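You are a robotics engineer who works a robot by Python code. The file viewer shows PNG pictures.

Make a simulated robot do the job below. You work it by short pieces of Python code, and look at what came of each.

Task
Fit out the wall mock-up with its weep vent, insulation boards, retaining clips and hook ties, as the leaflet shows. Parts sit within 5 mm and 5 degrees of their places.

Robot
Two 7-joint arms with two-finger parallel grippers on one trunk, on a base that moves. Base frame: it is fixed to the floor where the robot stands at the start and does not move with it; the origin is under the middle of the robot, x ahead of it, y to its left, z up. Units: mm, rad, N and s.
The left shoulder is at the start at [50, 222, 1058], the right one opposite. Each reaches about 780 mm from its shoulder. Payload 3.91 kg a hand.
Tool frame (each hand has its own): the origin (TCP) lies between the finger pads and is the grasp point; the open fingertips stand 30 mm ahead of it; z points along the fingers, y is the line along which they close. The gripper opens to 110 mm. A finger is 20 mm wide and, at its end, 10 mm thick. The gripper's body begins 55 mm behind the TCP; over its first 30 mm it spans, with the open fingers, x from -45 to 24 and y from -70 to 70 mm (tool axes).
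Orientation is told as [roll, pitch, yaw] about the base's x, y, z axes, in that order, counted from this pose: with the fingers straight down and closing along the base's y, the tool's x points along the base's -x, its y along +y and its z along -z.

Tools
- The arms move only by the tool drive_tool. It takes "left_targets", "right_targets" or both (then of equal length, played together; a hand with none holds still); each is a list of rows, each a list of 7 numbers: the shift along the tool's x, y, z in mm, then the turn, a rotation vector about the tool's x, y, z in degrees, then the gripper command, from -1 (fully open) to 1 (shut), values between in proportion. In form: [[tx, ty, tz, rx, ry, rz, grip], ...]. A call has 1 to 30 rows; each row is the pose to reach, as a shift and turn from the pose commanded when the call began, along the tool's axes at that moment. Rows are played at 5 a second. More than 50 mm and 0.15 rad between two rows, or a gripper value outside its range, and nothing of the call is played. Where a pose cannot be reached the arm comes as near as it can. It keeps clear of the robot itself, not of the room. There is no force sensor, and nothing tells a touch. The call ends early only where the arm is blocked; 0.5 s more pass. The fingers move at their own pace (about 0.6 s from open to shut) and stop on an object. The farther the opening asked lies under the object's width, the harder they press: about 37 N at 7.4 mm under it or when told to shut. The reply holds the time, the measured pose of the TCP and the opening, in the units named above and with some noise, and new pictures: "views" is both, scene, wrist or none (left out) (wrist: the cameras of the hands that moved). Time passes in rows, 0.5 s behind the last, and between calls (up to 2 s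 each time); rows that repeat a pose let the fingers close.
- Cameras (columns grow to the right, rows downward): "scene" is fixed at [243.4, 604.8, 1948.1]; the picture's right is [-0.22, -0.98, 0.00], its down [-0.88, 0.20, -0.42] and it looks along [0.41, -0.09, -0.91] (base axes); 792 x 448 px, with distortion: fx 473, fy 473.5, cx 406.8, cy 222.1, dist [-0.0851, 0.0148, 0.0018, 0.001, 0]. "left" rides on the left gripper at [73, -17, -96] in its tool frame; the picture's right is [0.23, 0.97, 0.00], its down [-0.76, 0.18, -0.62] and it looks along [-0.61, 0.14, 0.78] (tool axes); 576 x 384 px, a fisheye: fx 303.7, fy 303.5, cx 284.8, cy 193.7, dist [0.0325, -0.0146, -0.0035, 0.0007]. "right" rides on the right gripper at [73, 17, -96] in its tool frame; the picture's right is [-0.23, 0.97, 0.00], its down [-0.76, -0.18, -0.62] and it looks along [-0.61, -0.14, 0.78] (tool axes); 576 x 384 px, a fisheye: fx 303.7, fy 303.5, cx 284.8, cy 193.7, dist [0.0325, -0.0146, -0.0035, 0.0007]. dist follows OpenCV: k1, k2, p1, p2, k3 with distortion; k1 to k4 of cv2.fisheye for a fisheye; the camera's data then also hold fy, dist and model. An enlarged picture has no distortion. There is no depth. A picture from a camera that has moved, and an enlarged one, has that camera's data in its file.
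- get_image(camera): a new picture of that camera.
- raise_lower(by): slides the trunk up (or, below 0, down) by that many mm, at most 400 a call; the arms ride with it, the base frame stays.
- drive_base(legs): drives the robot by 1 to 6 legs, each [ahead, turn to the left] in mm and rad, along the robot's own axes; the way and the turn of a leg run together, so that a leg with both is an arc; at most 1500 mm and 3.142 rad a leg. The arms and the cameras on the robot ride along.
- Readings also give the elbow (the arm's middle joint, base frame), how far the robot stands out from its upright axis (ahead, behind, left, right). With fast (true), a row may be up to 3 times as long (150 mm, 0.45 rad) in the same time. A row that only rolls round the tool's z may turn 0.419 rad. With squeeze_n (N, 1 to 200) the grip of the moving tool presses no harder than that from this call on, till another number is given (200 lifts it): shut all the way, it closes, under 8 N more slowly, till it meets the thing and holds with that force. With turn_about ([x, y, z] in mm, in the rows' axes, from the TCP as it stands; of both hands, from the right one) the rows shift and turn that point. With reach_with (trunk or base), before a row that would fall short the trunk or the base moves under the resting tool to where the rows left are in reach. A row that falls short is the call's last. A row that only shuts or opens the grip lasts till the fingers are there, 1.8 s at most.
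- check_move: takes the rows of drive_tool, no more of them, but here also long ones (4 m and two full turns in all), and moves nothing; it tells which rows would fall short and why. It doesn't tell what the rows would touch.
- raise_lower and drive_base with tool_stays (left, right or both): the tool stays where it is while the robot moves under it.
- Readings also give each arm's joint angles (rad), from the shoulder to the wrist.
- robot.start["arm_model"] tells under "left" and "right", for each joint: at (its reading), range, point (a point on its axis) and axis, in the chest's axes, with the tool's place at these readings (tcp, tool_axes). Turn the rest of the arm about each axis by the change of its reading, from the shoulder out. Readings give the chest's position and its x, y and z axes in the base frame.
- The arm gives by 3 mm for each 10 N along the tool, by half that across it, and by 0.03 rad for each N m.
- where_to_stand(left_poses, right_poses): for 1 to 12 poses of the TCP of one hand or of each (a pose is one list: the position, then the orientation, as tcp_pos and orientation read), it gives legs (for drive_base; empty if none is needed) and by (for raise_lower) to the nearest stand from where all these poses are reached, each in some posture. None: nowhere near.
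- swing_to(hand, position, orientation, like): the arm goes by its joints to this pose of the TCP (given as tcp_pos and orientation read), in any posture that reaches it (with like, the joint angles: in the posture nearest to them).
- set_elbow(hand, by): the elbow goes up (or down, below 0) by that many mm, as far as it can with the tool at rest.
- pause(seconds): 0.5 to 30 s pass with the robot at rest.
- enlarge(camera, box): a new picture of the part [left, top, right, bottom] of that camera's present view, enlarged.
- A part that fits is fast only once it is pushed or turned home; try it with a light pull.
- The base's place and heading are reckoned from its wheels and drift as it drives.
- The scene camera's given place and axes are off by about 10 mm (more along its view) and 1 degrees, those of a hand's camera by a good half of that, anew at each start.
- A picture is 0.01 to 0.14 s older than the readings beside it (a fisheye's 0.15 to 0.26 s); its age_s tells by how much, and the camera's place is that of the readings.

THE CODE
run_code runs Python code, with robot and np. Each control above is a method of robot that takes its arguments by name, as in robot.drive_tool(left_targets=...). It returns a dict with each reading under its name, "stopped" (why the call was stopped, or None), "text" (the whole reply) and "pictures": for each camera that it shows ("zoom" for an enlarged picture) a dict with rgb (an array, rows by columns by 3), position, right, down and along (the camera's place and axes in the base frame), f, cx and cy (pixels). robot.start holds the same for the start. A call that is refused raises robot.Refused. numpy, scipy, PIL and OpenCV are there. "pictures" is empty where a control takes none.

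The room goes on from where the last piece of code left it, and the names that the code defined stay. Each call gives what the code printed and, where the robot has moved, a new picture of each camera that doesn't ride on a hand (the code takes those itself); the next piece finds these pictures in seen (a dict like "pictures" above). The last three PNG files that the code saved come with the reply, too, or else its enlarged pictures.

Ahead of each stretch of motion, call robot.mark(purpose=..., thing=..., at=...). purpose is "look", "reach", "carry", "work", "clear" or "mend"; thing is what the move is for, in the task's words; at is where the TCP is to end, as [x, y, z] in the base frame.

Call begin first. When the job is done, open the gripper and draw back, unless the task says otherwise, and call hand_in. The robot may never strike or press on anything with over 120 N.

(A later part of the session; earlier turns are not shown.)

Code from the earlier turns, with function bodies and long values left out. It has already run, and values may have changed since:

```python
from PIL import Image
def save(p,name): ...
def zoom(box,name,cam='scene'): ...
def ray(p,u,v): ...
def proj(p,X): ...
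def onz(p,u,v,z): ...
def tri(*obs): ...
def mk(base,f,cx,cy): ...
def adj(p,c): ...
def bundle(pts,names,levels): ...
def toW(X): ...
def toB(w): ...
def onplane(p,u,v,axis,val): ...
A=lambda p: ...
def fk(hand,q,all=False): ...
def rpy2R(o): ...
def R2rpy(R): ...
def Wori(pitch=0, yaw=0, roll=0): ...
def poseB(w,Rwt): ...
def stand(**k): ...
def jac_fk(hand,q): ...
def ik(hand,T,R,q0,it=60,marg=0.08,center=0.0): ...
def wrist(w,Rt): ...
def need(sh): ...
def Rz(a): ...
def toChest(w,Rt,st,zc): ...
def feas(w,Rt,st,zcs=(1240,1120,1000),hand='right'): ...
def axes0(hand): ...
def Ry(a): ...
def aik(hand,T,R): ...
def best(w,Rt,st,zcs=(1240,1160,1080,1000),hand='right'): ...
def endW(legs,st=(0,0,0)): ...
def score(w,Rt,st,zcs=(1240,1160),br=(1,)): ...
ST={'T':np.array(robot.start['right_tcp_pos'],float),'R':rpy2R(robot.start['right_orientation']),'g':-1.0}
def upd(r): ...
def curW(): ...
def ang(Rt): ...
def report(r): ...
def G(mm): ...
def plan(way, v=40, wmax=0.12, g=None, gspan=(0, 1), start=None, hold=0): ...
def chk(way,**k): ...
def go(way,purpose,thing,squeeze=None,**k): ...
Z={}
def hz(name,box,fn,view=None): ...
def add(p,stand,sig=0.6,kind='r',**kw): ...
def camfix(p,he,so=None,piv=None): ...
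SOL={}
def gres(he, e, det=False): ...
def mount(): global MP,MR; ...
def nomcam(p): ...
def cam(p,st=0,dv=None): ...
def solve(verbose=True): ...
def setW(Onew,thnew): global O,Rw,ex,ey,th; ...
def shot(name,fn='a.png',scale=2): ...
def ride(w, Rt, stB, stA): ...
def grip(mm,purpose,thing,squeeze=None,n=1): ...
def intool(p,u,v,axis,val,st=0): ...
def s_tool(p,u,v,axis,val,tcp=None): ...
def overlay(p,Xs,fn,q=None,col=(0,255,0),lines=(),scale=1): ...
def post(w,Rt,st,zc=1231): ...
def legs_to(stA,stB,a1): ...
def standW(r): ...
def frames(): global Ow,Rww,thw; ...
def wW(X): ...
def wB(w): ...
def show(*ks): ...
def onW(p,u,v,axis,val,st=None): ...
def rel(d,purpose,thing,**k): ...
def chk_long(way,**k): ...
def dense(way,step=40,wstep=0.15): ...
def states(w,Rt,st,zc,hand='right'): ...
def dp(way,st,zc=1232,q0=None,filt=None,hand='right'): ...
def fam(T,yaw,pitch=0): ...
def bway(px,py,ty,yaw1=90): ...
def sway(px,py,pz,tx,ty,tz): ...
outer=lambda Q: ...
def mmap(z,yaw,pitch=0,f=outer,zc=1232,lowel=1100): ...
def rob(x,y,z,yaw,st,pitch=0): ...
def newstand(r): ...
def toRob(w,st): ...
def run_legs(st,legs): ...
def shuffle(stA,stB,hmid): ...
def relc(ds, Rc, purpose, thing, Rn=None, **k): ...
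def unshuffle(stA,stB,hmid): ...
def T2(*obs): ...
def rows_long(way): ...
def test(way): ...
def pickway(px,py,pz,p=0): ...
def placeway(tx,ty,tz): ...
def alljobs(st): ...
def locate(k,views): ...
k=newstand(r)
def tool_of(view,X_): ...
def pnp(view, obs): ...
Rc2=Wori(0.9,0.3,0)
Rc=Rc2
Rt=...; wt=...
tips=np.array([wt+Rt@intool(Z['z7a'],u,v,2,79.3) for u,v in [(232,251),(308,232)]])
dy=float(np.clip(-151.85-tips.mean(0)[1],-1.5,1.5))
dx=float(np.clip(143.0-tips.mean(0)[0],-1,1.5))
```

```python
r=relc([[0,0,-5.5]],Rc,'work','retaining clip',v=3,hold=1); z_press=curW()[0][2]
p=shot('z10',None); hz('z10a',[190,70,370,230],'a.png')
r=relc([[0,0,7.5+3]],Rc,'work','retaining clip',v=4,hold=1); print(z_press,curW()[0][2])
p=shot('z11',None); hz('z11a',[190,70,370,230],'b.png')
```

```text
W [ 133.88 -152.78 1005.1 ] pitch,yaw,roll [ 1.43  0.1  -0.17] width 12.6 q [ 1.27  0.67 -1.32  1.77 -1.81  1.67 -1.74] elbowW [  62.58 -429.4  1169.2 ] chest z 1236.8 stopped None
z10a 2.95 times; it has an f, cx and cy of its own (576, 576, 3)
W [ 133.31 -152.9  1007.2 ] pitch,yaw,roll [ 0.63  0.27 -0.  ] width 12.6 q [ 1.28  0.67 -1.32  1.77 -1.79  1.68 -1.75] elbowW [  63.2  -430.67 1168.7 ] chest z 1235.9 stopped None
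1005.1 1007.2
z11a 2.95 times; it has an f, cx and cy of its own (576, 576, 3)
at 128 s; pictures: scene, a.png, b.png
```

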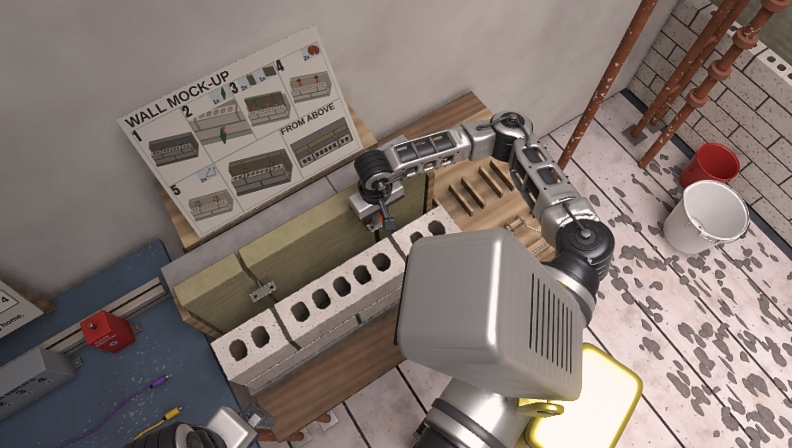

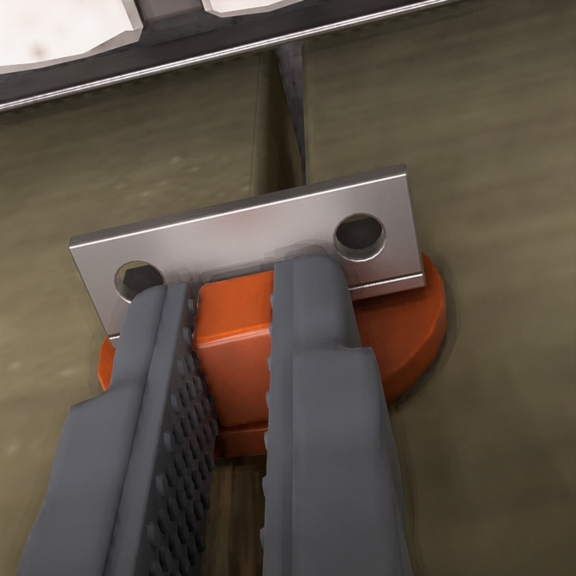

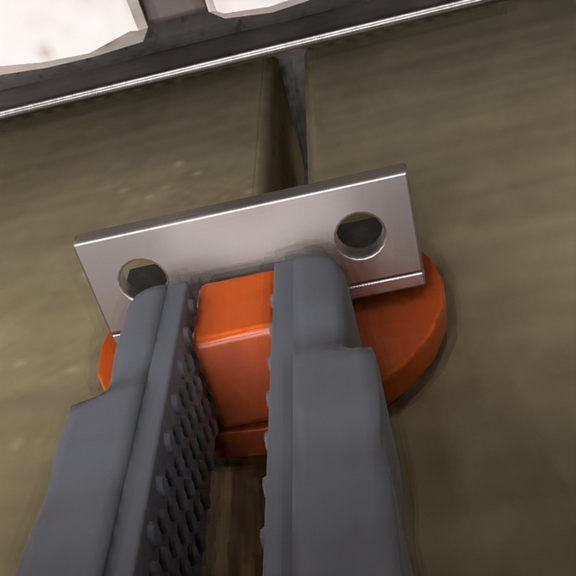

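```python
for xx in (-79,-80,-81): print(xx,onW('v2b',181,115,0,xx,0),onW('v2b',210,110,0,xx,0),onW('v2b',197,113,0,xx+6,0))
show('t1a','t1b','t1e','t1f')
wt,Rt=pnp('z10',[('z10a','aRh_r',139,281),('z10a','aRh_l',360,237),('z10a','aR_fr',69,247),('z10a','aR_fl',407,172),('z10a','aR_bl',426,287)])
print('body front edge',wt+Rt@[-24,0,-55],'tab top',wt+Rt@[-12,0,18.4])
wt2,Rt2=pnp('z11',[('z11a','aRh_r',143,279),('z11a','aRh_l',360,235),('z11a','aR_fr',74,244),('z11a','aR_fl',407,171),('z11a','aR_bl',425,285)])
Image.fromarray(np.array(Z['v2b']['rgb'],dtype=np.uint8)[0:260,100:360]).resize((780,780),Image.LANCZOS).save('a.png')
zc=zoom([300,38,325,62],'b.png')
```

```text
-79 [ -79.   -610.2   761.77] [ -79.   -604.85  762.06] [ -73.   -604.83  759.89]
-80 [ -80.   -610.59  762.14] [ -80.   -605.27  762.42] [ -74.   -605.24  760.26]
-81 [ -81.   -610.97  762.5 ] [ -81.   -605.7   762.79] [ -75.   -605.64  760.62]
t1a [ -98.2  -614.54  771.23] [0.84 0.58 0.72]
t1b [ -98.29 -600.73  771.83] [0.8 0.6 0.7]
t1e [ -81.73 -614.55  788.88] [0.83 0.6  0.65]
t1f [ -81.45 -600.86  788.61] [0.89 0.62 0.81]
TCP by picture [ 132.13 -152.48 1004.29] [ 1.42  0.28 -0.18] minus reading [-1.75  0.3  -0.81 -0.01  0.01  0.18] cost 4.0
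body front edge [ 154.75 -152.2  1059.87] tab top [ 144.58 -152.48  986.2 ]
TCP by picture [ 131.84 -152.62 1006.62] [ 0.62  0.43 -0.  ] minus reading [-1.47  0.28 -0.58 -0.    0.01  0.16] cost 2.8
b.png 14.18 times; it has an f, cx and cy of its own 6707.0 1757.6 2704.8
at 128 s; pictures: a.png, b.png
```

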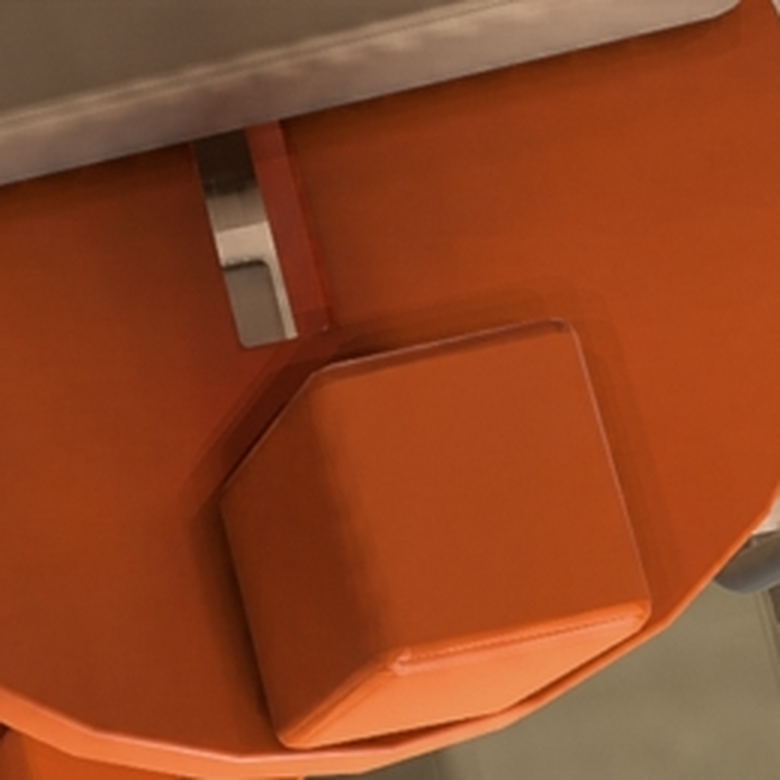

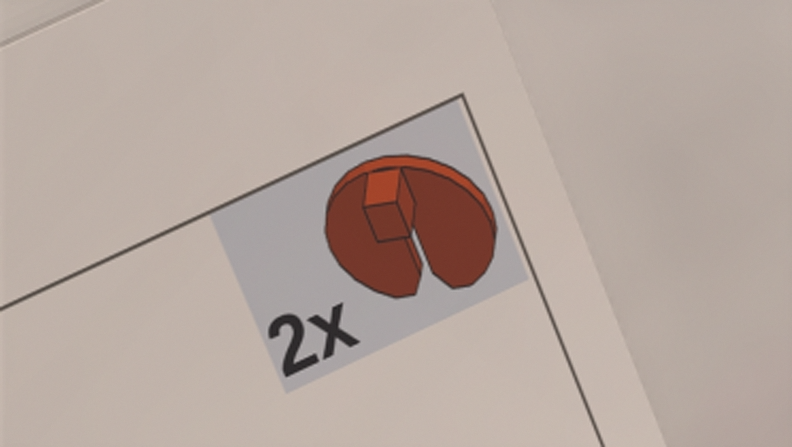

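```python
r=relc([[0,0,3.5]],Rc,'work','retaining clip',v=3,hold=1)
p=shot('z12',None); hz('z12a',[190,70,370,230],'b.png')
```

```text
W [ 131.63 -153.16 1012.5 ] pitch,yaw,roll [0.69 0.27 0.11] width 12.6 q [ 1.28  0.67 -1.31  1.77 -1.79  1.69 -1.75] elbowW [  64.07 -431.19 1171.7 ] chest z 1235.9 stopped None
z12a 2.95 times; it has an f, cx and cy of its own (576, 576, 3)
at 129 s; pictures: scene, b.png
```

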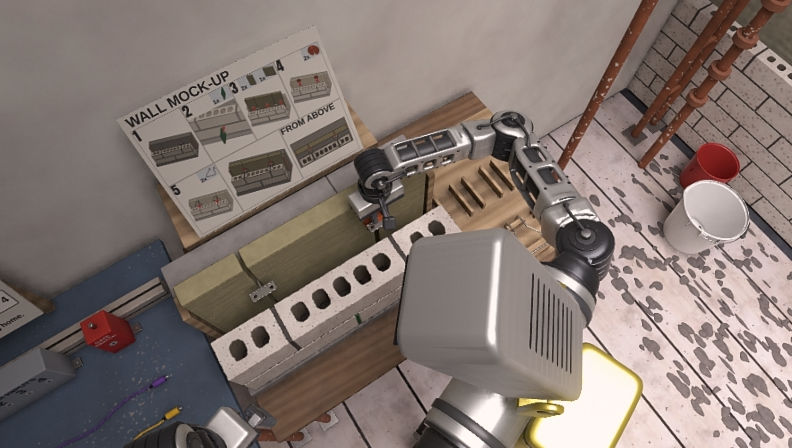

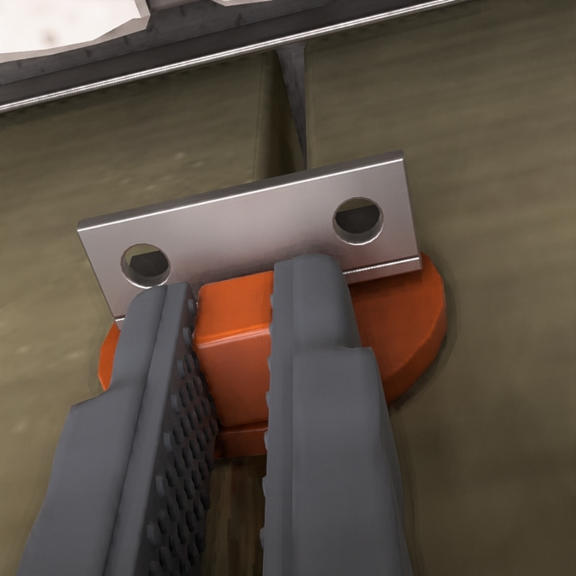

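```python
r=relc([[1.3,0.3,-5],[1.3,0.3,-18.5]],Rc,'work','retaining clip',v=4,hold=1); z_press=curW()[0][2]
r=relc([[0,0,10]],Rc,'work','retaining clip',v=5)
r=grip(30,'clear','retaining clip')
p=shot('z13'); hz('z13a',[190,70,370,230],'b.png')
```

```text
W [ 133.69 -152.72 1004.7 ] pitch,yaw,roll [1.43 0.21 0.06] width 12.6 q [ 1.27  0.67 -1.32  1.76 -1.81  1.67 -1.75] elbowW [  58.48 -433.27 1170.1 ] chest z 1236.3 stopped None
W [ 134.1  -152.75 1005.  ] pitch,yaw,roll [ 0.97  0.33 -0.  ] width 12.6 q [ 1.27  0.67 -1.32  1.77 -1.8   1.67 -1.75] elbowW [  64.95 -432.34 1169.  ] chest z 1235.2 stopped None
W [ 132.21 -154.22 1005.8 ] pitch,yaw,roll [1.03 0.33 0.06] width 29.5 q [ 1.27  0.68 -1.32  1.77 -1.8   1.67 -1.75] elbowW [  60.52 -432.6  1171.1 ] chest z 1235.4 stopped None
z13a 2.95 times; it has an f, cx and cy of its own (576, 576, 3)
at 132 s; pictures: scene, a.png, b.png
```

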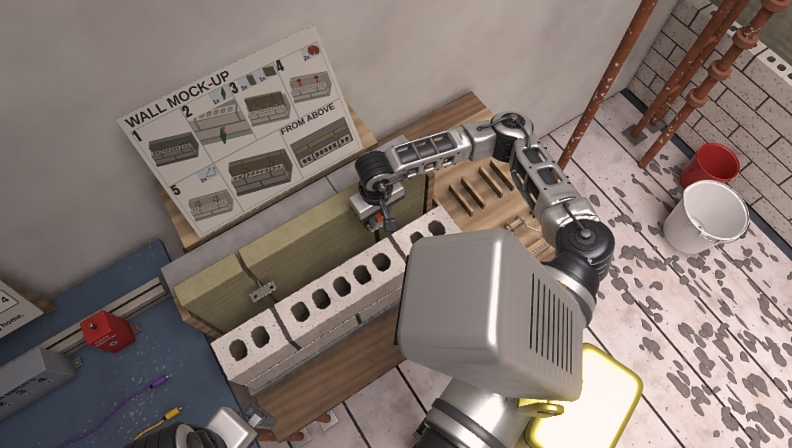

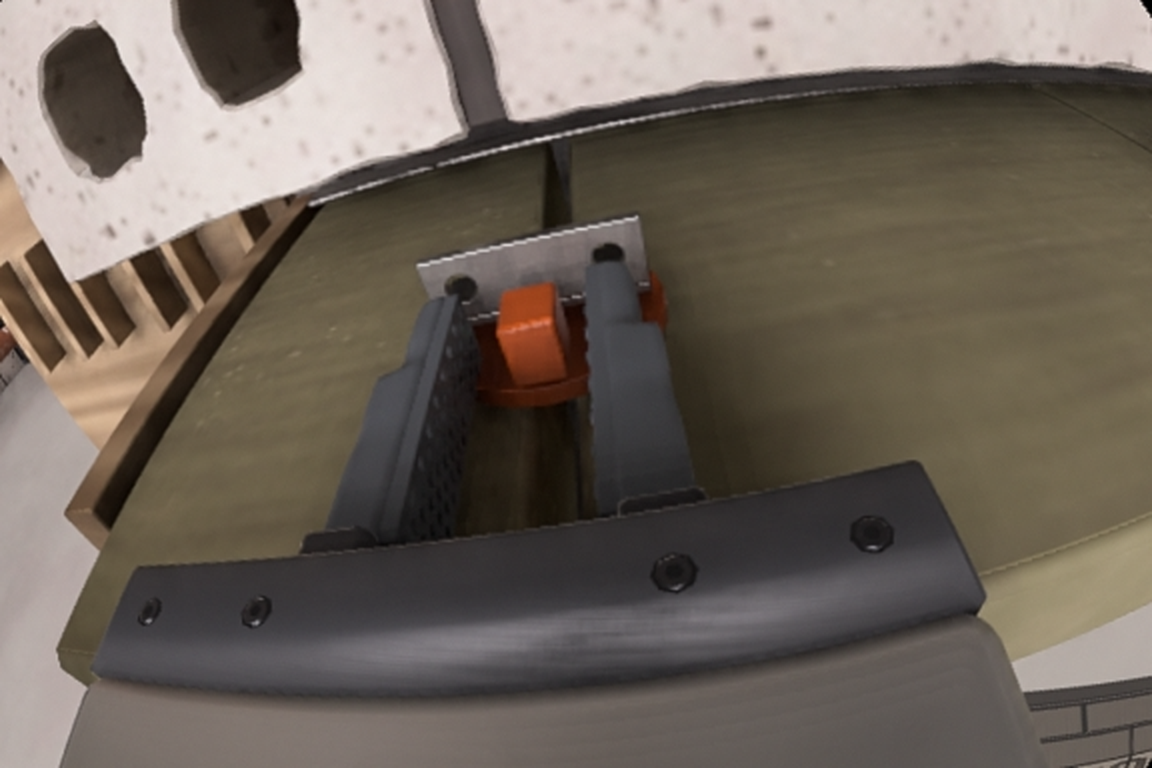

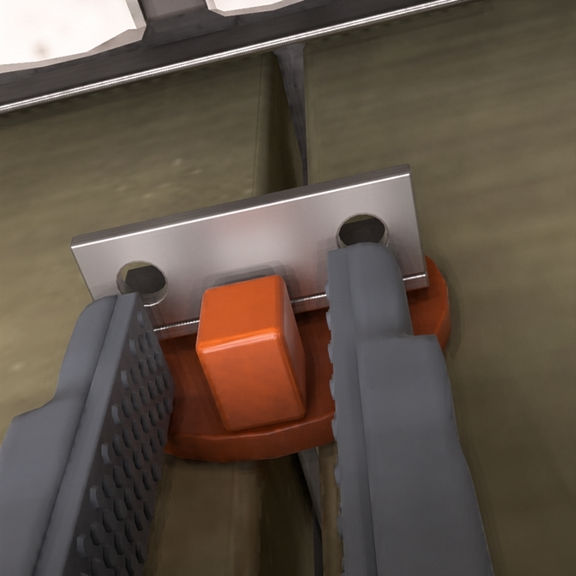

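```python
locate(k,['z1','z2','z3','z5']); report(r)
w,R=curW()
way=[(w+[-5,0,35],Wori(1)),([95,-260,1060],Wori(1)),([50,-420,1020],Wori(2)),([0,-585,900],Wori(3)),([-14,-607.8,842],Wori(3))]
rows=chk(way+[([-14,-607.8,807],Wori(3))],v=36)
if 'every row' in robot.check_move(right_targets=rows)['text']:
    r=go(way,'reach','retaining clip',v=36,hold=2); p=shot('q1'); hz('q1a',[205,50,335,170],'b.png')
```

```text
stand [-0.05 10.01  0.66] view [[ 0.35  0.4  -0.19  0.03 -0.16  0.17]
 [ 0.14 -0.1  -0.13 -0.04  0.1  -0.09]
 [ 0.09  0.18  0.21 -0.03 -0.    0.  ]
 [-1.42 -0.28 -0.15  0.08 -0.12 -0.13]] [('aRh_r', 0.0), ('aRh_l', 0.1), ('aR_fr', 0.2), ('aR_fl', 0.3), ('aR_br', 0.1), ('aR_bl', 0.3), ('aRw_p', 0.1), ('jRbr', 0.4), ('jRbl', 0.1), ('tie1L', 1.4), ('tie1R', 1.6), ('tie2L', 1.6), ('tie2R', 2.2), ('tie2HookL', 1.3), ('tie2HookR', 0.9), ('brickFR', 0.5), ('brickBR', 2.8), ('aLh_r', 1.1), ('aLh_l', 0.6), ('t1a', 0.3), ('t1b', 0.1), ('t1c', 0.1), ('t1d', 0.3), ('t1e', 0.2), ('t1f', 0.1), ('cl1a', 0.5), ('cl1b', 0.1), ('cl1c', 0.1), ('cl1d', 0.2), ('tie2R', 0.0), ('tie2L', 0.4), ('tie2HookR', 0.2), ('tie2HookL', 0.2), ('tie1R', 0.6), ('tie1L', 0.5), ('tie1HookR', 0.7), ('tie1HookL', 0.5), ('trayFL', 0.7), ('c2tab', 0.5), ('t1a', 0.3), ('t1b', 0.3), ('t1c', 0.4), ('t1d', 0.1), ('t1e', 0.5), ('t1f', 0.1), ('cl1a', 0.3), ('cl1b', 0.2), ('cl1c', 0.1), ('cl1d', 0.4), ('aRh_r', 0.2), ('aRh_l', 0.1), ('aR_fr', 0.2), ('aR_fl', 0.2), ('aR_br', 0.2), ('aR_bl', 0.4), ('aRw_p', 0.1), ('jRbr', 0.3), ('jRbl', 0.7), ('brickBR', 1.0), ('brickFR', 1.5)]
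W [ 133.37 -152.48 1005.8 ] pitch,yaw,roll [ 1.03 -0.02  0.06] width 29.5 q [ 1.27  0.68 -1.32  1.77 -1.8   1.67 -1.75] elbowW [  60.   -430.43 1171.1 ] chest z 1235.4 stopped None
20 rows: every row is in reach
W [ -17.02 -606.95  840.  ] pitch,yaw,roll [2.69 0.1  0.11] width 29.5 q [ 0.96  1.89 -1.95  1.87 -1.72  0.55 -2.77] elbowW [-181.22 -638.67 1268.1 ] chest z 1232.9 stopped None
q1a 4.05 times; it has an f, cx and cy of its own (576, 576, 3)
at 137 s; pictures: scene, a.png, b.png
```

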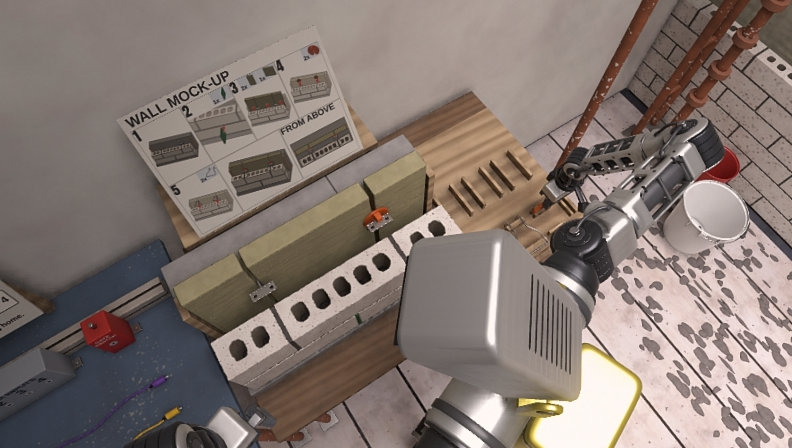

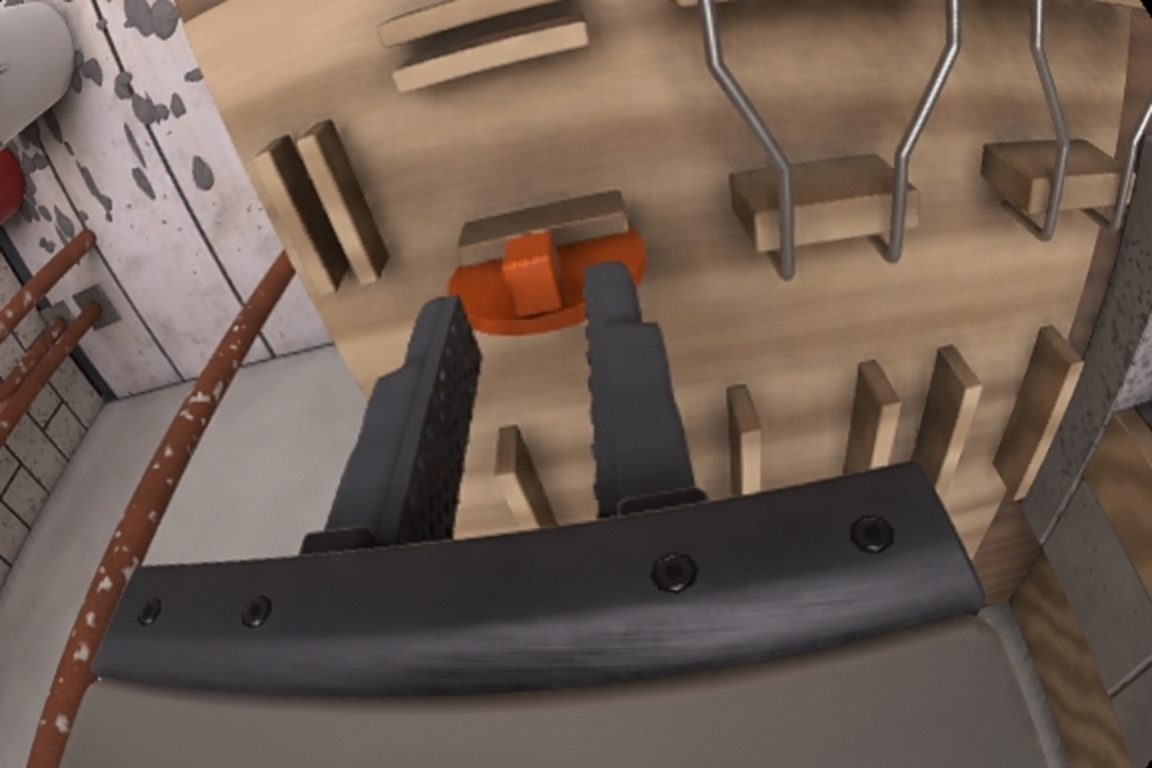

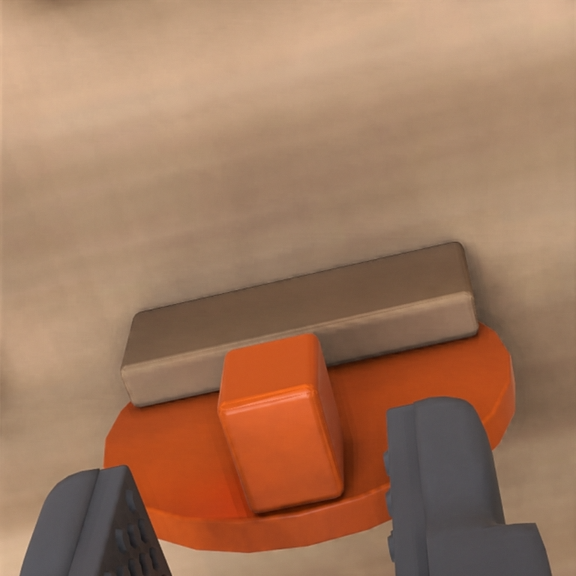

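```python
tb=np.array([onW('q1a',u,v,2,z) for u,v,z in [(218,405,787.8),(318,386,787.8),(254,515,788.7),(345,496,788.7),(228,350,771.5),(317,331,771.5)]]); print(tb)
print('cleat',[onW('q1a',u,v,2,746) for u,v in [(120,370),(473,291)]])
w,R=curW(); tgt=np.array([tb[2:4,0].mean()-12.3,tb[:4,1].mean(),807]); print(tgt)
Rc=Wori(3)
r=relc([[(tgt[0]-w[0])*0.9,tgt[1]-w[1],-12],tgt-w],Rc,'reach','retaining clip',v=12,hold=1)
p=shot('q2',None); hz('q2a',[190,70,370,230],'b.png')
```

```text
[[ -18.99 -615.08  787.8 ]
 [ -18.6  -601.31  787.8 ]
 [  -1.2  -615.13  788.7 ]
 [  -1.27 -601.71  788.7 ]
 [ -18.54 -614.79  771.5 ]
 [ -18.41 -601.54  771.5 ]]
cleat [array([  -6.93, -638.82,  746.  ]), array([  -6.95, -578.39,  746.  ])]
[ -13.53 -608.31  807.  ]
W [  -9.54 -607.37  817.8 ] pitch,yaw,roll [ 3.55 -0.13 -0.4 ] width 29.7 q [ 0.94  1.8  -2.    1.79 -1.74  0.47 -2.73] elbowW [-160.32 -641.93 1254.6 ] chest z 1233.8 stopped None
q2a 2.95 times; it has an f, cx and cy of its own (576, 576, 3)
at 138 s; pictures: scene, b.png
```

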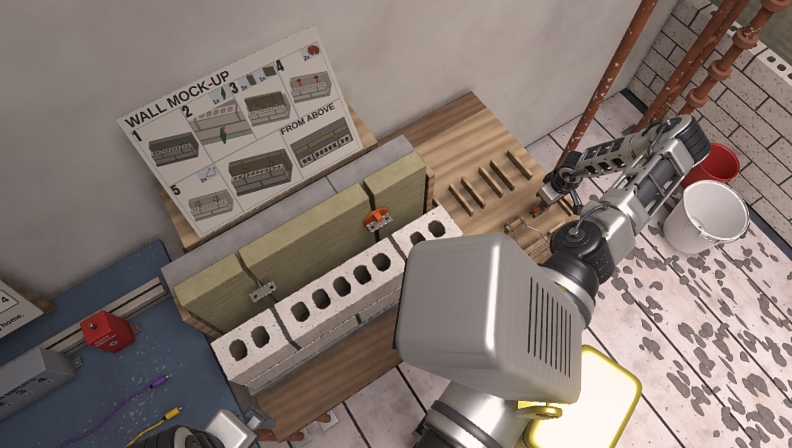

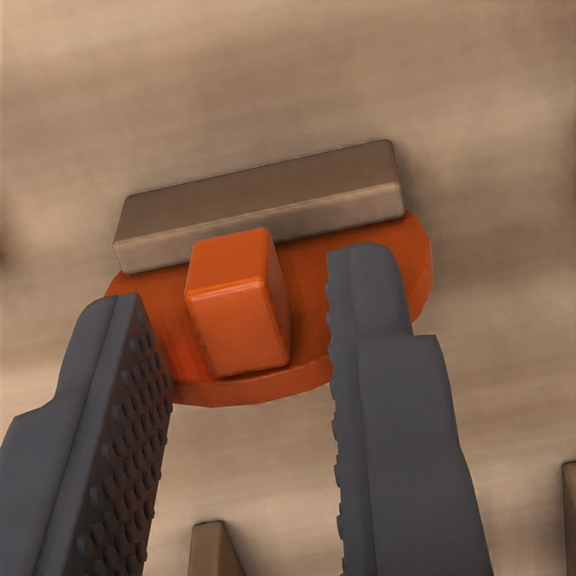

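```python
w,R=curW()
tb=np.array([onW('q2a',u,v,2,z) for u,v,z in [(184,294,787.8),(267,279,787.8),(216,379,788.7),(291,364,788.7)]]); print(tb, R.T@(tb[2:].mean(0)-w))
r=relc([[0,0,11],[-4,0,15]],Rc,'mend','retaining clip',v=6,hold=1)
p=shot('q3',None); hz('q3a',[190,70,370,230],'b.png')
```

```text
[[ -16.26 -615.85  787.8 ]
 [ -15.84 -602.12  787.8 ]
 [   1.19 -615.7   788.7 ]
 [   1.09 -602.28  788.7 ]] [-8.86 -1.39 29.72]
W [ -16.84 -607.01  822.8 ] pitch,yaw,roll [ 2.75 -0.02  0.11] width 29.7 q [ 0.93  1.83 -1.98  1.82 -1.73  0.49 -2.75] elbowW [-167.99 -637.84 1260.2 ] chest z 1233.8 stopped None
q3a 2.95 times; it has an f, cx and cy of its own (576, 576, 3)
at 139 s; pictures: scene, b.png
```

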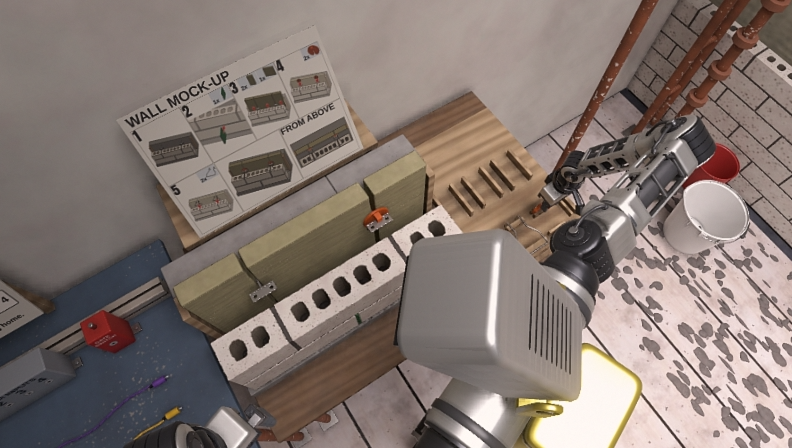

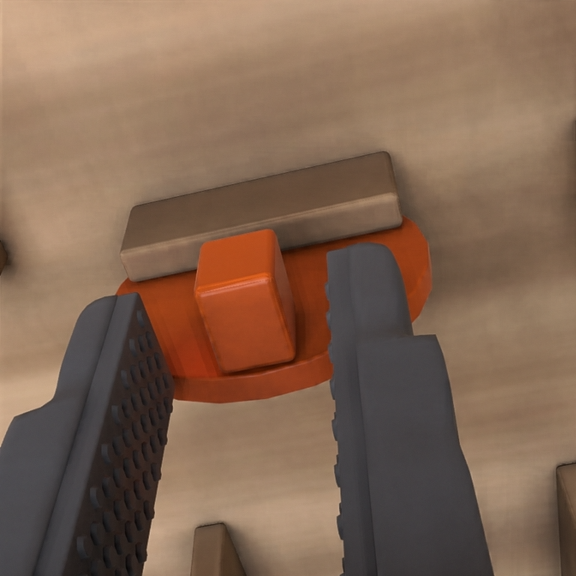

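```python
w,R=curW()
tb=np.array([onW('q3a',u,v,2,z) for u,v,z in [(194,290,787.8),(274,275,787.8),(224,374,788.7),(297,359,788.7)]]); tt=R.T@(tb[2:].mean(0)-w); print(tb,tt)
d_tool=np.array([tt[0]+12.6,R.T[1]@(tb.mean(0)-w)-0.0,tt[2]-18.4]); print(d_tool)
dW=Rc@d_tool
r=relc([Rc@np.array([d_tool[0],d_tool[1],2.0]),dW],Rc,'reach','retaining clip',v=6,hold=1)
p=shot('q4',None); hz('q4a',[190,70,370,230],'b.png')
```

```text
[[ -21.01 -615.12  787.8 ]
 [ -20.65 -601.34  787.8 ]
 [  -3.32 -615.03  788.7 ]
 [  -3.45 -601.48  788.7 ]] [-11.8  -1.3  34.7]
[ 0.8  -1.29 16.3 ]
W [ -16.43 -609.17  806.6 ] pitch,yaw,roll [ 2.75 -0.02  0.11] width 29.7 q [ 0.92  1.77 -2.01  1.77 -1.72  0.44 -2.73] elbowW [-158.16 -640.04 1254.  ] chest z 1233.8 stopped None
q4a 2.95 times; it has an f, cx and cy of its own (576, 576, 3)
at 140 s; pictures: scene, b.png
```

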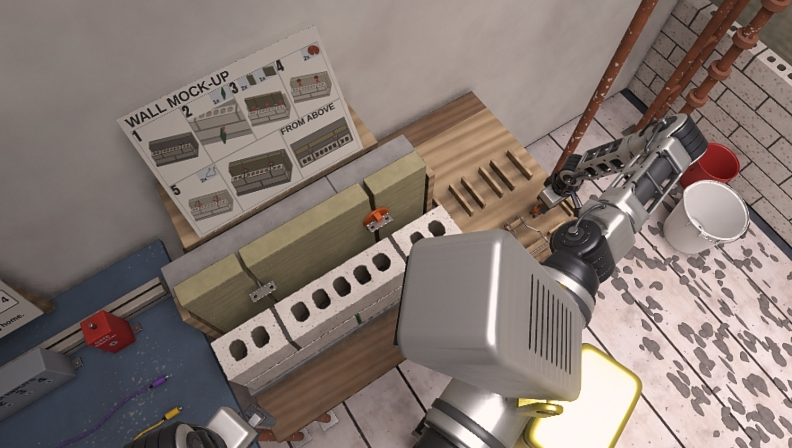

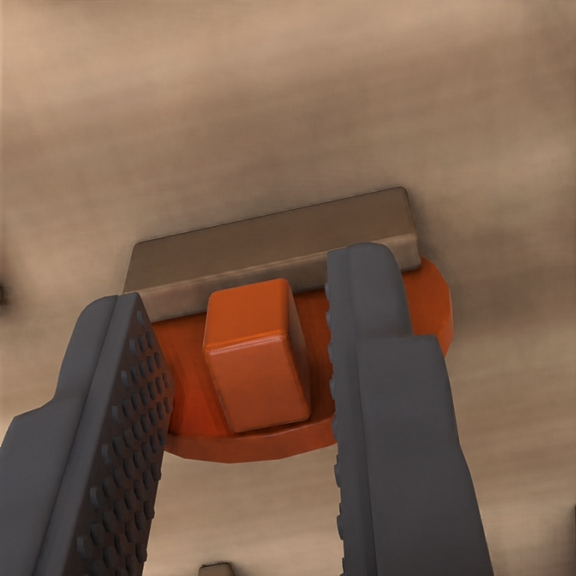

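```python
robot.mark(purpose='reach',thing='retaining clip',at=[float(x) for x in ST['T']])
r=robot.drive_tool(right_targets=[[0,1.3,0.5,0,0,0,G(18)],[0,1.3,0.5,0,0,0,1]]); ST['g']=1.0; upd(r); report(r)
w,R=curW(); stA=standW(r); print(stA)
SD=run_legs(stA,[[-62,0],[0,np.radians(48-stA[2])]])[-1]; print(SD)
way=[(w+[-1,0,40],R),([10,-560,960],Wori(3)),([60,-390,1072],Wori(1,-12)),rob(425,-135,1075,-40,stA,1)]
print(way[-1][0],ride(*way[-1],stA,SD)[0])
print(test(way+[ride(a,b,SD,stA) for a,b in [([110,152,1070],Wori(1)),([135,152,1055],Wori(1)),([135,152,995],Wori(1))]]))
rows=chk(way,v=36)
if 'every row' in robot.check_move(right_targets=rows)['text']:
    r=go(way,'carry','retaining clip',v=36); p=shot('q5',None); hz('q5a',[190,70,370,230],'b.png')
```

```text
W [ -15.54 -608.75  806.4 ] pitch,yaw,roll [ 2.75 -0.02  0.11] width 12.9 q [ 0.92  1.77 -2.01  1.77 -1.73  0.44 -2.73] elbowW [-154.31 -638.44 1252.2 ] chest z 1233.8 stopped None
[-338.36 -150.64   19.35]
[-396.86 -171.19   48.  ]
[ 107.36 -137.19 1075.  ] [ -12.15   54.32 1075.  ]
ok
20 rows: every row is in reach
W [ 108.98 -134.19 1073.8 ] pitch,yaw,roll [  0.8  -20.87  -0.34] width 12.9 q [ 1.48  0.63 -1.34  1.82 -1.62  1.76 -1.26] elbowW [  72.81 -413.43 1214.  ] chest z 1230.1 stopped None
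q5a 2.95 times; it has an f, cx and cy of its own (576, 576, 3)
at 146 s; pictures: scene, b.png
```

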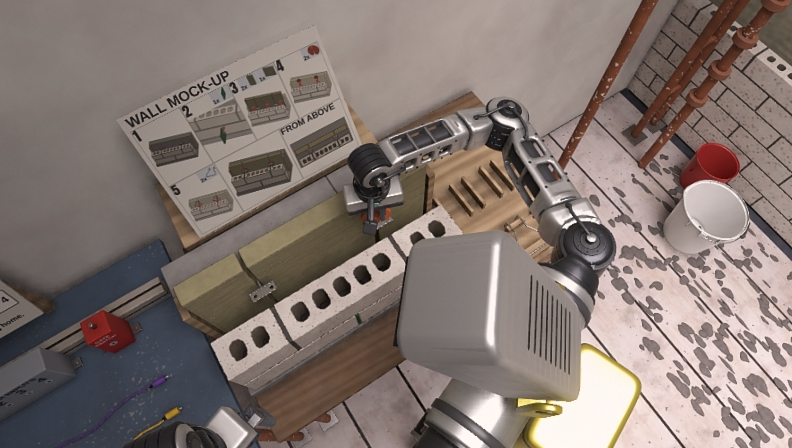

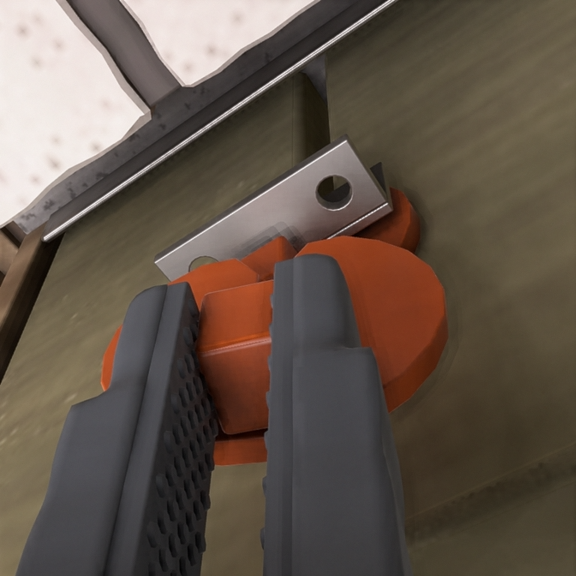

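```python
import inspect
print(curW()); print(standW(r)); print(ST)
```

```text
(array([ 108.98, -134.19, 1073.8 ]), array([[-0.93,  0.36,  0.01],
       [ 0.36,  0.93, -0.01],
       [-0.01, -0.01, -1.  ]]))
[-338.36 -150.64   19.35]
{'T': array([ 672.5,  553.3, 1073.8]), 'R': array([[-1.  ,  0.02,  0.01],
       [ 0.02,  1.  , -0.01],
       [-0.01, -0.01, -1.  ]]), 'g': 1.0, 'path': [(array([ -16.21, -608.75,  819.14]), array([[-1.  ,  0.  ,  0.05],
       [ 0.  ,  1.  ,  0.  ],
       [-0.05,  0.  , -1.  ]])), (array([ -16.53, -608.73,  847.85]), array([[-1.  ,  0.  ,  0.05],
       [ 0.  ,  1.  ,  0.  ],
       [-0.05,  0.  , -1.  ]])), (array([ -12.81, -602.65,  882.04]), array([[-1.  ,  0.  ,  0.05],
       [ 0.  ,  1.  ,  0.  ],
       [-0.05,  0.  , -1.  ]])), (array([  -5.06, -589.38,  913.53]), array([[-1.  ,  0.  ,  0.05],
       [ 0.  ,  1.  ,  0.  ],
       [-0.05,  0.  , -1.  ]])), (array([   4.21, -572.18,  942.66]), array([[-1.  ,  0.  ,  0.05],
       [ 0.  ,  1.  ,  0.  ],
       [-0.05,  0.  , -1.  ]])), (array([  13.25, -552.19,  970.03]), array([[-1.  ,  0.01,  0.05],
       [ 0.01,  1.  , -0.  ],
       [-0.05,  0.  , -1.  ]])), (array([  21.58, -529.33,  995.3 ]), array([[-1.  ,  0.05,  0.04],
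       [ 0.05,  1.  , -0.  ],
       [-0.04,  0.  , -1.  ]])), (array([  29.65, -504.16, 1018.36]), array([[-1.  ,  0.08,  0.04],
       [ 0.08,  1.  , -0.  ],
       [-0.04,  0.  , -1.  ]])), (array([  37.64, -476.88, 1038.9 ]), array([[-0.99,  0.11,  0.03],
       [ 0.11,  0.99, -0.  ],
       [-0.03,  0.  , -1.  ]])), (array([  45.68, -447.39, 1056.08]), array([[-0.99,  0.15,  0.03],
       [ 0.15,  0.99, -0.  ],
       [-0.03,  0.  , -1.  ]])), (array([  53.83, -415.53, 1068.19]), array([[-0.98,  0.18,  0.02],
       [ 0.18,  0.98, -0.  ],
       [-0.02,  0.  , -1.  ]])), (array([  61.93, -381.73, 1072.22]), array([[-0.98,  0.21,  0.02],
       [ 0.21,  0.98, -0.  ],
       [-0.02, -0.  , -1.  ]])), (array([  69.64, -347.51, 1073.  ]), array([[-0.97,  0.23,  0.02],
       [ 0.23,  0.97, -0.  ],
       [-0.02, -0.  , -1.  ]])), (array([  76.9 , -313.19, 1073.64]), array([[-0.97,  0.26,  0.02],
       [ 0.26,  0.97, -0.  ],
       [-0.02,  0.  , -1.  ]])), (array([  83.72, -278.77, 1074.15]), array([[-0.96,  0.28,  0.02],
       [ 0.28,  0.96, -0.  ],
       [-0.02, -0.  , -1.  ]])), (array([  90.13, -244.27, 1074.53]), array([[-0.96,  0.3 ,  0.02],
       [ 0.3 ,  0.96, -0.01],
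       [-0.02,  0.  , -1.  ]])), (array([  96.12, -209.7 , 1074.79]), array([[-0.95,  0.31,  0.02],
       [ 0.31,  0.95, -0.01],
       [-0.02, -0.  , -1.  ]])), (array([ 101.71, -175.05, 1074.94]), array([[-0.94,  0.33,  0.02],
       [ 0.33,  0.94, -0.01],
       [-0.02, -0.  , -1.  ]])), (array([ 105.76, -148.24, 1075.  ]), array([[-0.94,  0.35,  0.02],
       [ 0.35,  0.94, -0.01],
       [-0.02, -0.  , -1.  ]])), (array([ 107.36, -137.19, 1075.  ]), array([[-0.94,  0.35,  0.02],
       [ 0.35,  0.94, -0.01],
       [-0.02, -0.  , -1.  ]]))], 'q': array([ 1.48,  0.63, -1.34,  1.82, -1.62,  1.76, -1.26]), 'r': {'stopped': None, 'text': "time: 145.5\nleft_tcp_pos: [263.0, 821.6, 1304.9]\nleft_orientation: [0.002, -0.001, 0.683]\nleft_width: 109.9\nleft_joint angles: [0.225, 2.22, 0.326, 1.925, 2.391, -1.798, 0.492]\nleft_elbow: [-5.7, 753.5, 1414.7]\nright_tcp_pos: [672.5, 553.3, 1073.8]\nright_orientation: [-0.006, -0.014, -0.024]\nright_width: 12.9\nright_joint angles: [1.475, 0.627, -1.344, 1.82, -1.616, 1.765, -1.257]\nright_elbow: [731.6, 278.0, 1214.0]\nright joints allow a turn about the tool's z of: [4.189, -1.745]\ntrunk travel left (down, up): [-475.0, 7.0]\nrobot x, y, heading: [256.3, 388.5, 0.678]\nstands out: [483.0, 293.0, 529.0, 445.0]\nchest position: [257.4, 384.6, 1230.1]\nchest axes: [[0.7777, 0.6287, -0.0001], [-0.6287, 0.7777, -0.0002], [0.0, 0.0002, 1.0]]", 'time': 145.5, 'left_tcp_pos': [263.0, 821.6, 1304.9], 'left_orientation': [0.002, -0.001, 0.683], 'left_width': 109.9, 'left_joint angles': [0.225, 2.22, 0.326, 1.925, 2.391, -1.798, 0.492], 'left_elbow': [-5.7, 753.5, 1414.7], 'right_tcp_pos': [672.5, 553.3, 1073.8], 'right_orientation': [-0.006, -0.014, -0.024], 'right_width': 12.9, 'right_joint angles': [1.475, 0.627, -1.344, 1.82, -1.616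, 1.765, -1.257], 'right_elbow': [731.6, 278.0, 1214.0], "right joints allow a turn about the tool's z of": [4.189, -1.745], 'trunk travel left (down, up)': [-475.0, 7.0], 'robot x, y, heading': [256.3, 388.5, 0.678], 'stands out': [483.0, 293.0, 529.0, 445.0], 'chest position': [257.4, 384.6, 1230.1], 'chest axes': [[0.7777, 0.6287, -0.0001], [-0.6287, 0.7777, -0.0002], [0.0, 0.0002, 1.0]], 'pictures': {}}}
at 146 s; pictures: none, as the robot has not moved
```

```python
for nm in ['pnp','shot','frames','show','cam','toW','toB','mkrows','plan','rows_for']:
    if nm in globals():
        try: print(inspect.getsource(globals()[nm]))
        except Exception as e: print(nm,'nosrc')
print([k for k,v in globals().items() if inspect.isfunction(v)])
for n in SOL['X']:
    if n[0]=='a' or n.startswith('tie') or n.startswith('brick') or n.startswith('j'): print(n,wW(SOL['X'][n]))
```

```text
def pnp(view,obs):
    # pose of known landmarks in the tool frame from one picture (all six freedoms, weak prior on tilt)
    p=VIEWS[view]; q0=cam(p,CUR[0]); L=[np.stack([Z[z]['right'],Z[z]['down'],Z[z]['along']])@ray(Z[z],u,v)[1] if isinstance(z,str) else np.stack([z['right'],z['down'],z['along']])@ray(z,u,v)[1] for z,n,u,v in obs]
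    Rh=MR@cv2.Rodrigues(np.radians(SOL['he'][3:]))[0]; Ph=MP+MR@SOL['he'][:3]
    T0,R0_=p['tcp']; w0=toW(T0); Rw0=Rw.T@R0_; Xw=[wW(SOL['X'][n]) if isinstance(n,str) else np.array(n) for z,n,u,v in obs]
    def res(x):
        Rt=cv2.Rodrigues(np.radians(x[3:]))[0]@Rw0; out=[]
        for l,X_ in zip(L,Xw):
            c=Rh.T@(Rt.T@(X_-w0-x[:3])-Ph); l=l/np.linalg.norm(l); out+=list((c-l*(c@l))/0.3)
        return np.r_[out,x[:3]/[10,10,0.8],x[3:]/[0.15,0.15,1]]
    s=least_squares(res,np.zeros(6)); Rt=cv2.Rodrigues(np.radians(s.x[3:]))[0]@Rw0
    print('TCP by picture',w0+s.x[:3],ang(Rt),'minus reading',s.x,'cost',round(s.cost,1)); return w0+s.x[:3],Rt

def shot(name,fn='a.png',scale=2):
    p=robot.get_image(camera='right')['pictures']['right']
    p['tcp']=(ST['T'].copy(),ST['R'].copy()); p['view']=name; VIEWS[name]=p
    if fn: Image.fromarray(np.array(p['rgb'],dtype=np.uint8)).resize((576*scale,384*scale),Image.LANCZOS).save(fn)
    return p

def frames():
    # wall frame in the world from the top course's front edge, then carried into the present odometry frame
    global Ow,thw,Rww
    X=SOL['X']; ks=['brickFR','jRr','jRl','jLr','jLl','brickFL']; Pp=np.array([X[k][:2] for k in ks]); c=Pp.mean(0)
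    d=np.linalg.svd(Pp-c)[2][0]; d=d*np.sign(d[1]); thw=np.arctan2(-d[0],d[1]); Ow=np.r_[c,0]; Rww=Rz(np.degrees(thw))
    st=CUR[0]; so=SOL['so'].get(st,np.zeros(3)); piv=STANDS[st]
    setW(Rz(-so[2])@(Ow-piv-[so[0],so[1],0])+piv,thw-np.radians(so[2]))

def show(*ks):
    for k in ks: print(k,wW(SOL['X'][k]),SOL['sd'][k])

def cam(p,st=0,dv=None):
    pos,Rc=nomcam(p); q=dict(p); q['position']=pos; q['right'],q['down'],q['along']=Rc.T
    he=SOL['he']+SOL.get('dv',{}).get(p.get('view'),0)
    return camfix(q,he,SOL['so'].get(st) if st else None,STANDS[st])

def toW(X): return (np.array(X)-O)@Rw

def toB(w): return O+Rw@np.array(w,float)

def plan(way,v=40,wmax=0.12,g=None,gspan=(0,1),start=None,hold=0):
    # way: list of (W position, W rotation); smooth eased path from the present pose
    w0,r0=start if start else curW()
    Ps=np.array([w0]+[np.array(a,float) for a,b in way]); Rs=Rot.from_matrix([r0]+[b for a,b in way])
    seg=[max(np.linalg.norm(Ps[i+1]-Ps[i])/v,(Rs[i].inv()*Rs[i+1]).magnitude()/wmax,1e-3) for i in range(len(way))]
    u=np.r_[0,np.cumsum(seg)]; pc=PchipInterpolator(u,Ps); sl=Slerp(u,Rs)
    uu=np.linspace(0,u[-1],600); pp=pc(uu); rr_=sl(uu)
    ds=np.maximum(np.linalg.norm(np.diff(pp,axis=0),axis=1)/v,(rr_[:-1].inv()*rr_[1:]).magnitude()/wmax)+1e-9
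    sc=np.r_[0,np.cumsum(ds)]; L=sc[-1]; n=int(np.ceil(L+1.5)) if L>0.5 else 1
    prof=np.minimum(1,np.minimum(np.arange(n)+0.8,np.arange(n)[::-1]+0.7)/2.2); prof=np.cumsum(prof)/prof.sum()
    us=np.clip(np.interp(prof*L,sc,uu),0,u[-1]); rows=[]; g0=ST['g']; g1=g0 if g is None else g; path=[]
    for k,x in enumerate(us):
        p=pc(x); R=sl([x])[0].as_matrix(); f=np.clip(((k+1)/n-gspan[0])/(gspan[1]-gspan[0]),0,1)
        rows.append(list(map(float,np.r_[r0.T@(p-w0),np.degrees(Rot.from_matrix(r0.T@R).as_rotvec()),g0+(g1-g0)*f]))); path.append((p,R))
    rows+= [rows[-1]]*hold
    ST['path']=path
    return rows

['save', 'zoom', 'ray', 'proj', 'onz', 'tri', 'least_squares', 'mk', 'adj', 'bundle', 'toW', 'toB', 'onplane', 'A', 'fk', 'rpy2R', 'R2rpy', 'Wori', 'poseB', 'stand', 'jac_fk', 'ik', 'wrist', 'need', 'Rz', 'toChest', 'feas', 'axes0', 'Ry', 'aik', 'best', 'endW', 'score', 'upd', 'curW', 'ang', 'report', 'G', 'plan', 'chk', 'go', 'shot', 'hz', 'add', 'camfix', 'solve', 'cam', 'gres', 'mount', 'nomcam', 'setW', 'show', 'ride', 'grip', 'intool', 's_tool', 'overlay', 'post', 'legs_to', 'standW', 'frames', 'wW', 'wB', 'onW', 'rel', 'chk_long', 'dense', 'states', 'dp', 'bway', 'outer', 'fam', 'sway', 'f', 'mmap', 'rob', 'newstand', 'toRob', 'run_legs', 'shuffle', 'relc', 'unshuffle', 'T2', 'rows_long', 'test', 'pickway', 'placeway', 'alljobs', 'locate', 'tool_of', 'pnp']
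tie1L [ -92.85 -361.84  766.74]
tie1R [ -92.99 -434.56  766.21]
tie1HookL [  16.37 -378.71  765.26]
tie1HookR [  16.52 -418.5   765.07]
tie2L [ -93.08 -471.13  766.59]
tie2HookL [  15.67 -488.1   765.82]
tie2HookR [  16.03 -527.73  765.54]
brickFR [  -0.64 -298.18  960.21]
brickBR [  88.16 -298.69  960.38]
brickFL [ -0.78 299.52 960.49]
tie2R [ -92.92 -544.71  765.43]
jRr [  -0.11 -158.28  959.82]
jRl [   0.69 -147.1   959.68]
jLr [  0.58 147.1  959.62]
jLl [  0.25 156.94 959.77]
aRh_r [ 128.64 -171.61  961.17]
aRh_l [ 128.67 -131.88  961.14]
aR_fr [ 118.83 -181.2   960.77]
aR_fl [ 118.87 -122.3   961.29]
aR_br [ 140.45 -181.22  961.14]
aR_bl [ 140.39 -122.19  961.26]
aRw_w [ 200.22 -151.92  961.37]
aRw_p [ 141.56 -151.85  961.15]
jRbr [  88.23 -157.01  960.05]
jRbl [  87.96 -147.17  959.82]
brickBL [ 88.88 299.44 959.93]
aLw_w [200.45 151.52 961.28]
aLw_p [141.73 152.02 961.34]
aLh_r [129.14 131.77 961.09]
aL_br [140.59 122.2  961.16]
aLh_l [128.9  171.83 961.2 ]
at 146 s; pictures: none, as the robot has not moved
```

```python
st0=standW(r); legs=[[-62,0],[0,float(np.radians(48-st0[2]))]]
SD=run_legs(st0,legs)[-1]; print(SD)
w,Rc=curW(); w2,R2=ride(w,Rc,st0,SD); print(w2,ang(R2))
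robot.mark(purpose='carry',thing='retaining clip',at=[float(x) for x in toB(w2)])
r=robot.drive_base(legs=legs); upd(r); report(r); print(standW(r)); k=newstand(r); print(k)
```

```text
[-396.86 -171.19   48.  ]
[ -12.17   57.72 1073.8 ] [ 0.8   7.78 -0.34]
W [  -9.03   48.46 1073.4 ] pitch,yaw,roll [ 0.8   6.63 -0.23] width 12.9 q [ 1.48  0.63 -1.34  1.82 -1.62  1.76 -1.26] elbowW [  84.8  -220.47 1209.9 ] chest z 1230.5 stopped None
[-394.74 -175.34   47.08]
6
at 148 s; pictures: scene
```

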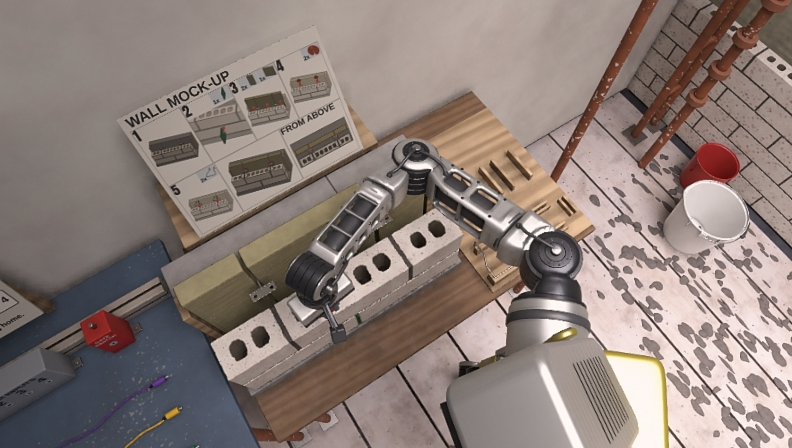

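```python
p=shot('c2a','a.png')
print(test([((110,152,1070),Wori(0.8,0,0)),((130,152,1052),Wori(0.8,0,0)),((130,152,998),Wori(0.8,0,0))]))
```

```text
ok
at 148 s; pictures: scene, a.png
```

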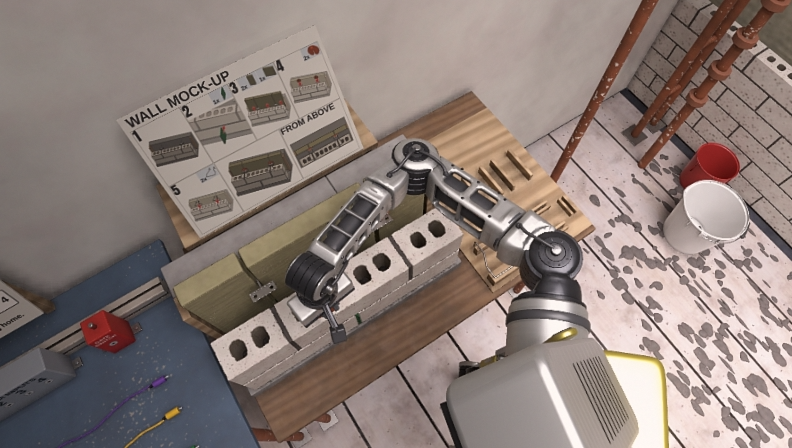

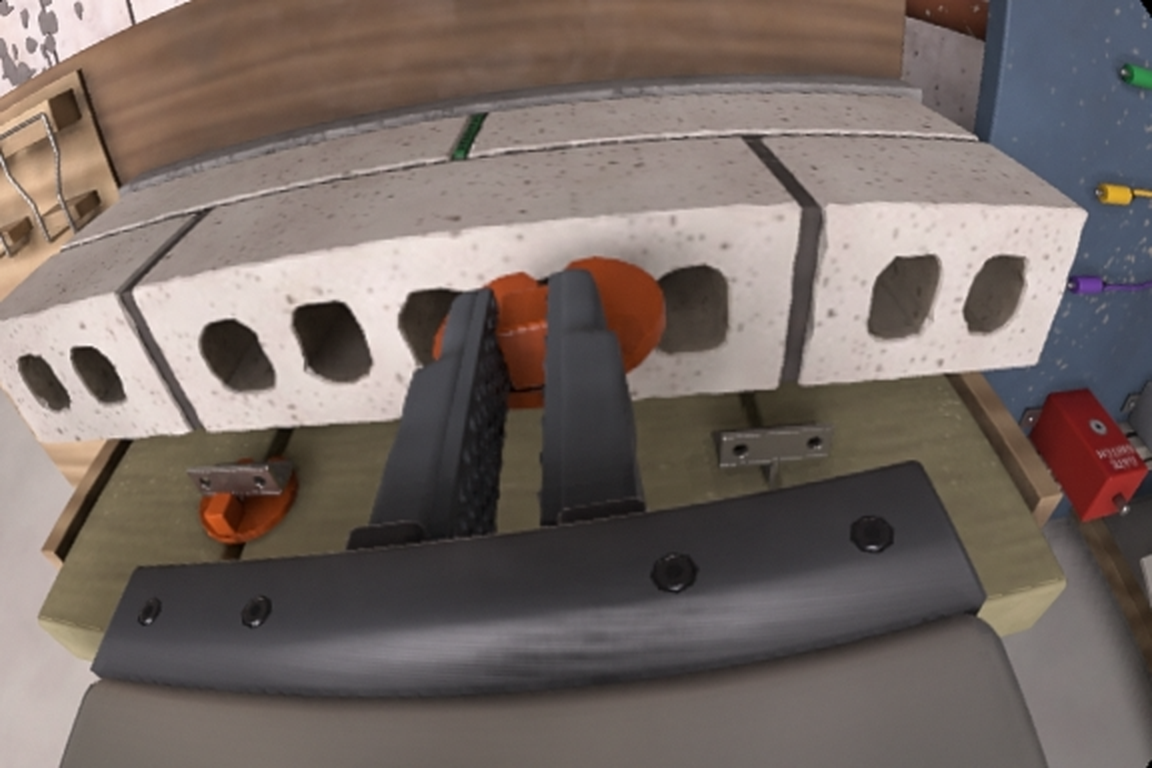

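```python
hz('c2a1',[345,170,435,260],'a.png'); hz('c2a2',[75,195,165,285],'b.png'); hz('c2a3',[380,80,560,210],'c.png')
```

```text
c2a1 5.53 times; it has an f, cx and cy of its own (576, 576, 3)
c2a2 4.42 times; it has an f, cx and cy of its own (576, 576, 3)
c2a3 1.87 times; it has an f, cx and cy of its own (576, 576, 3)
at 148 s; pictures: a.png, b.png, c.png
```

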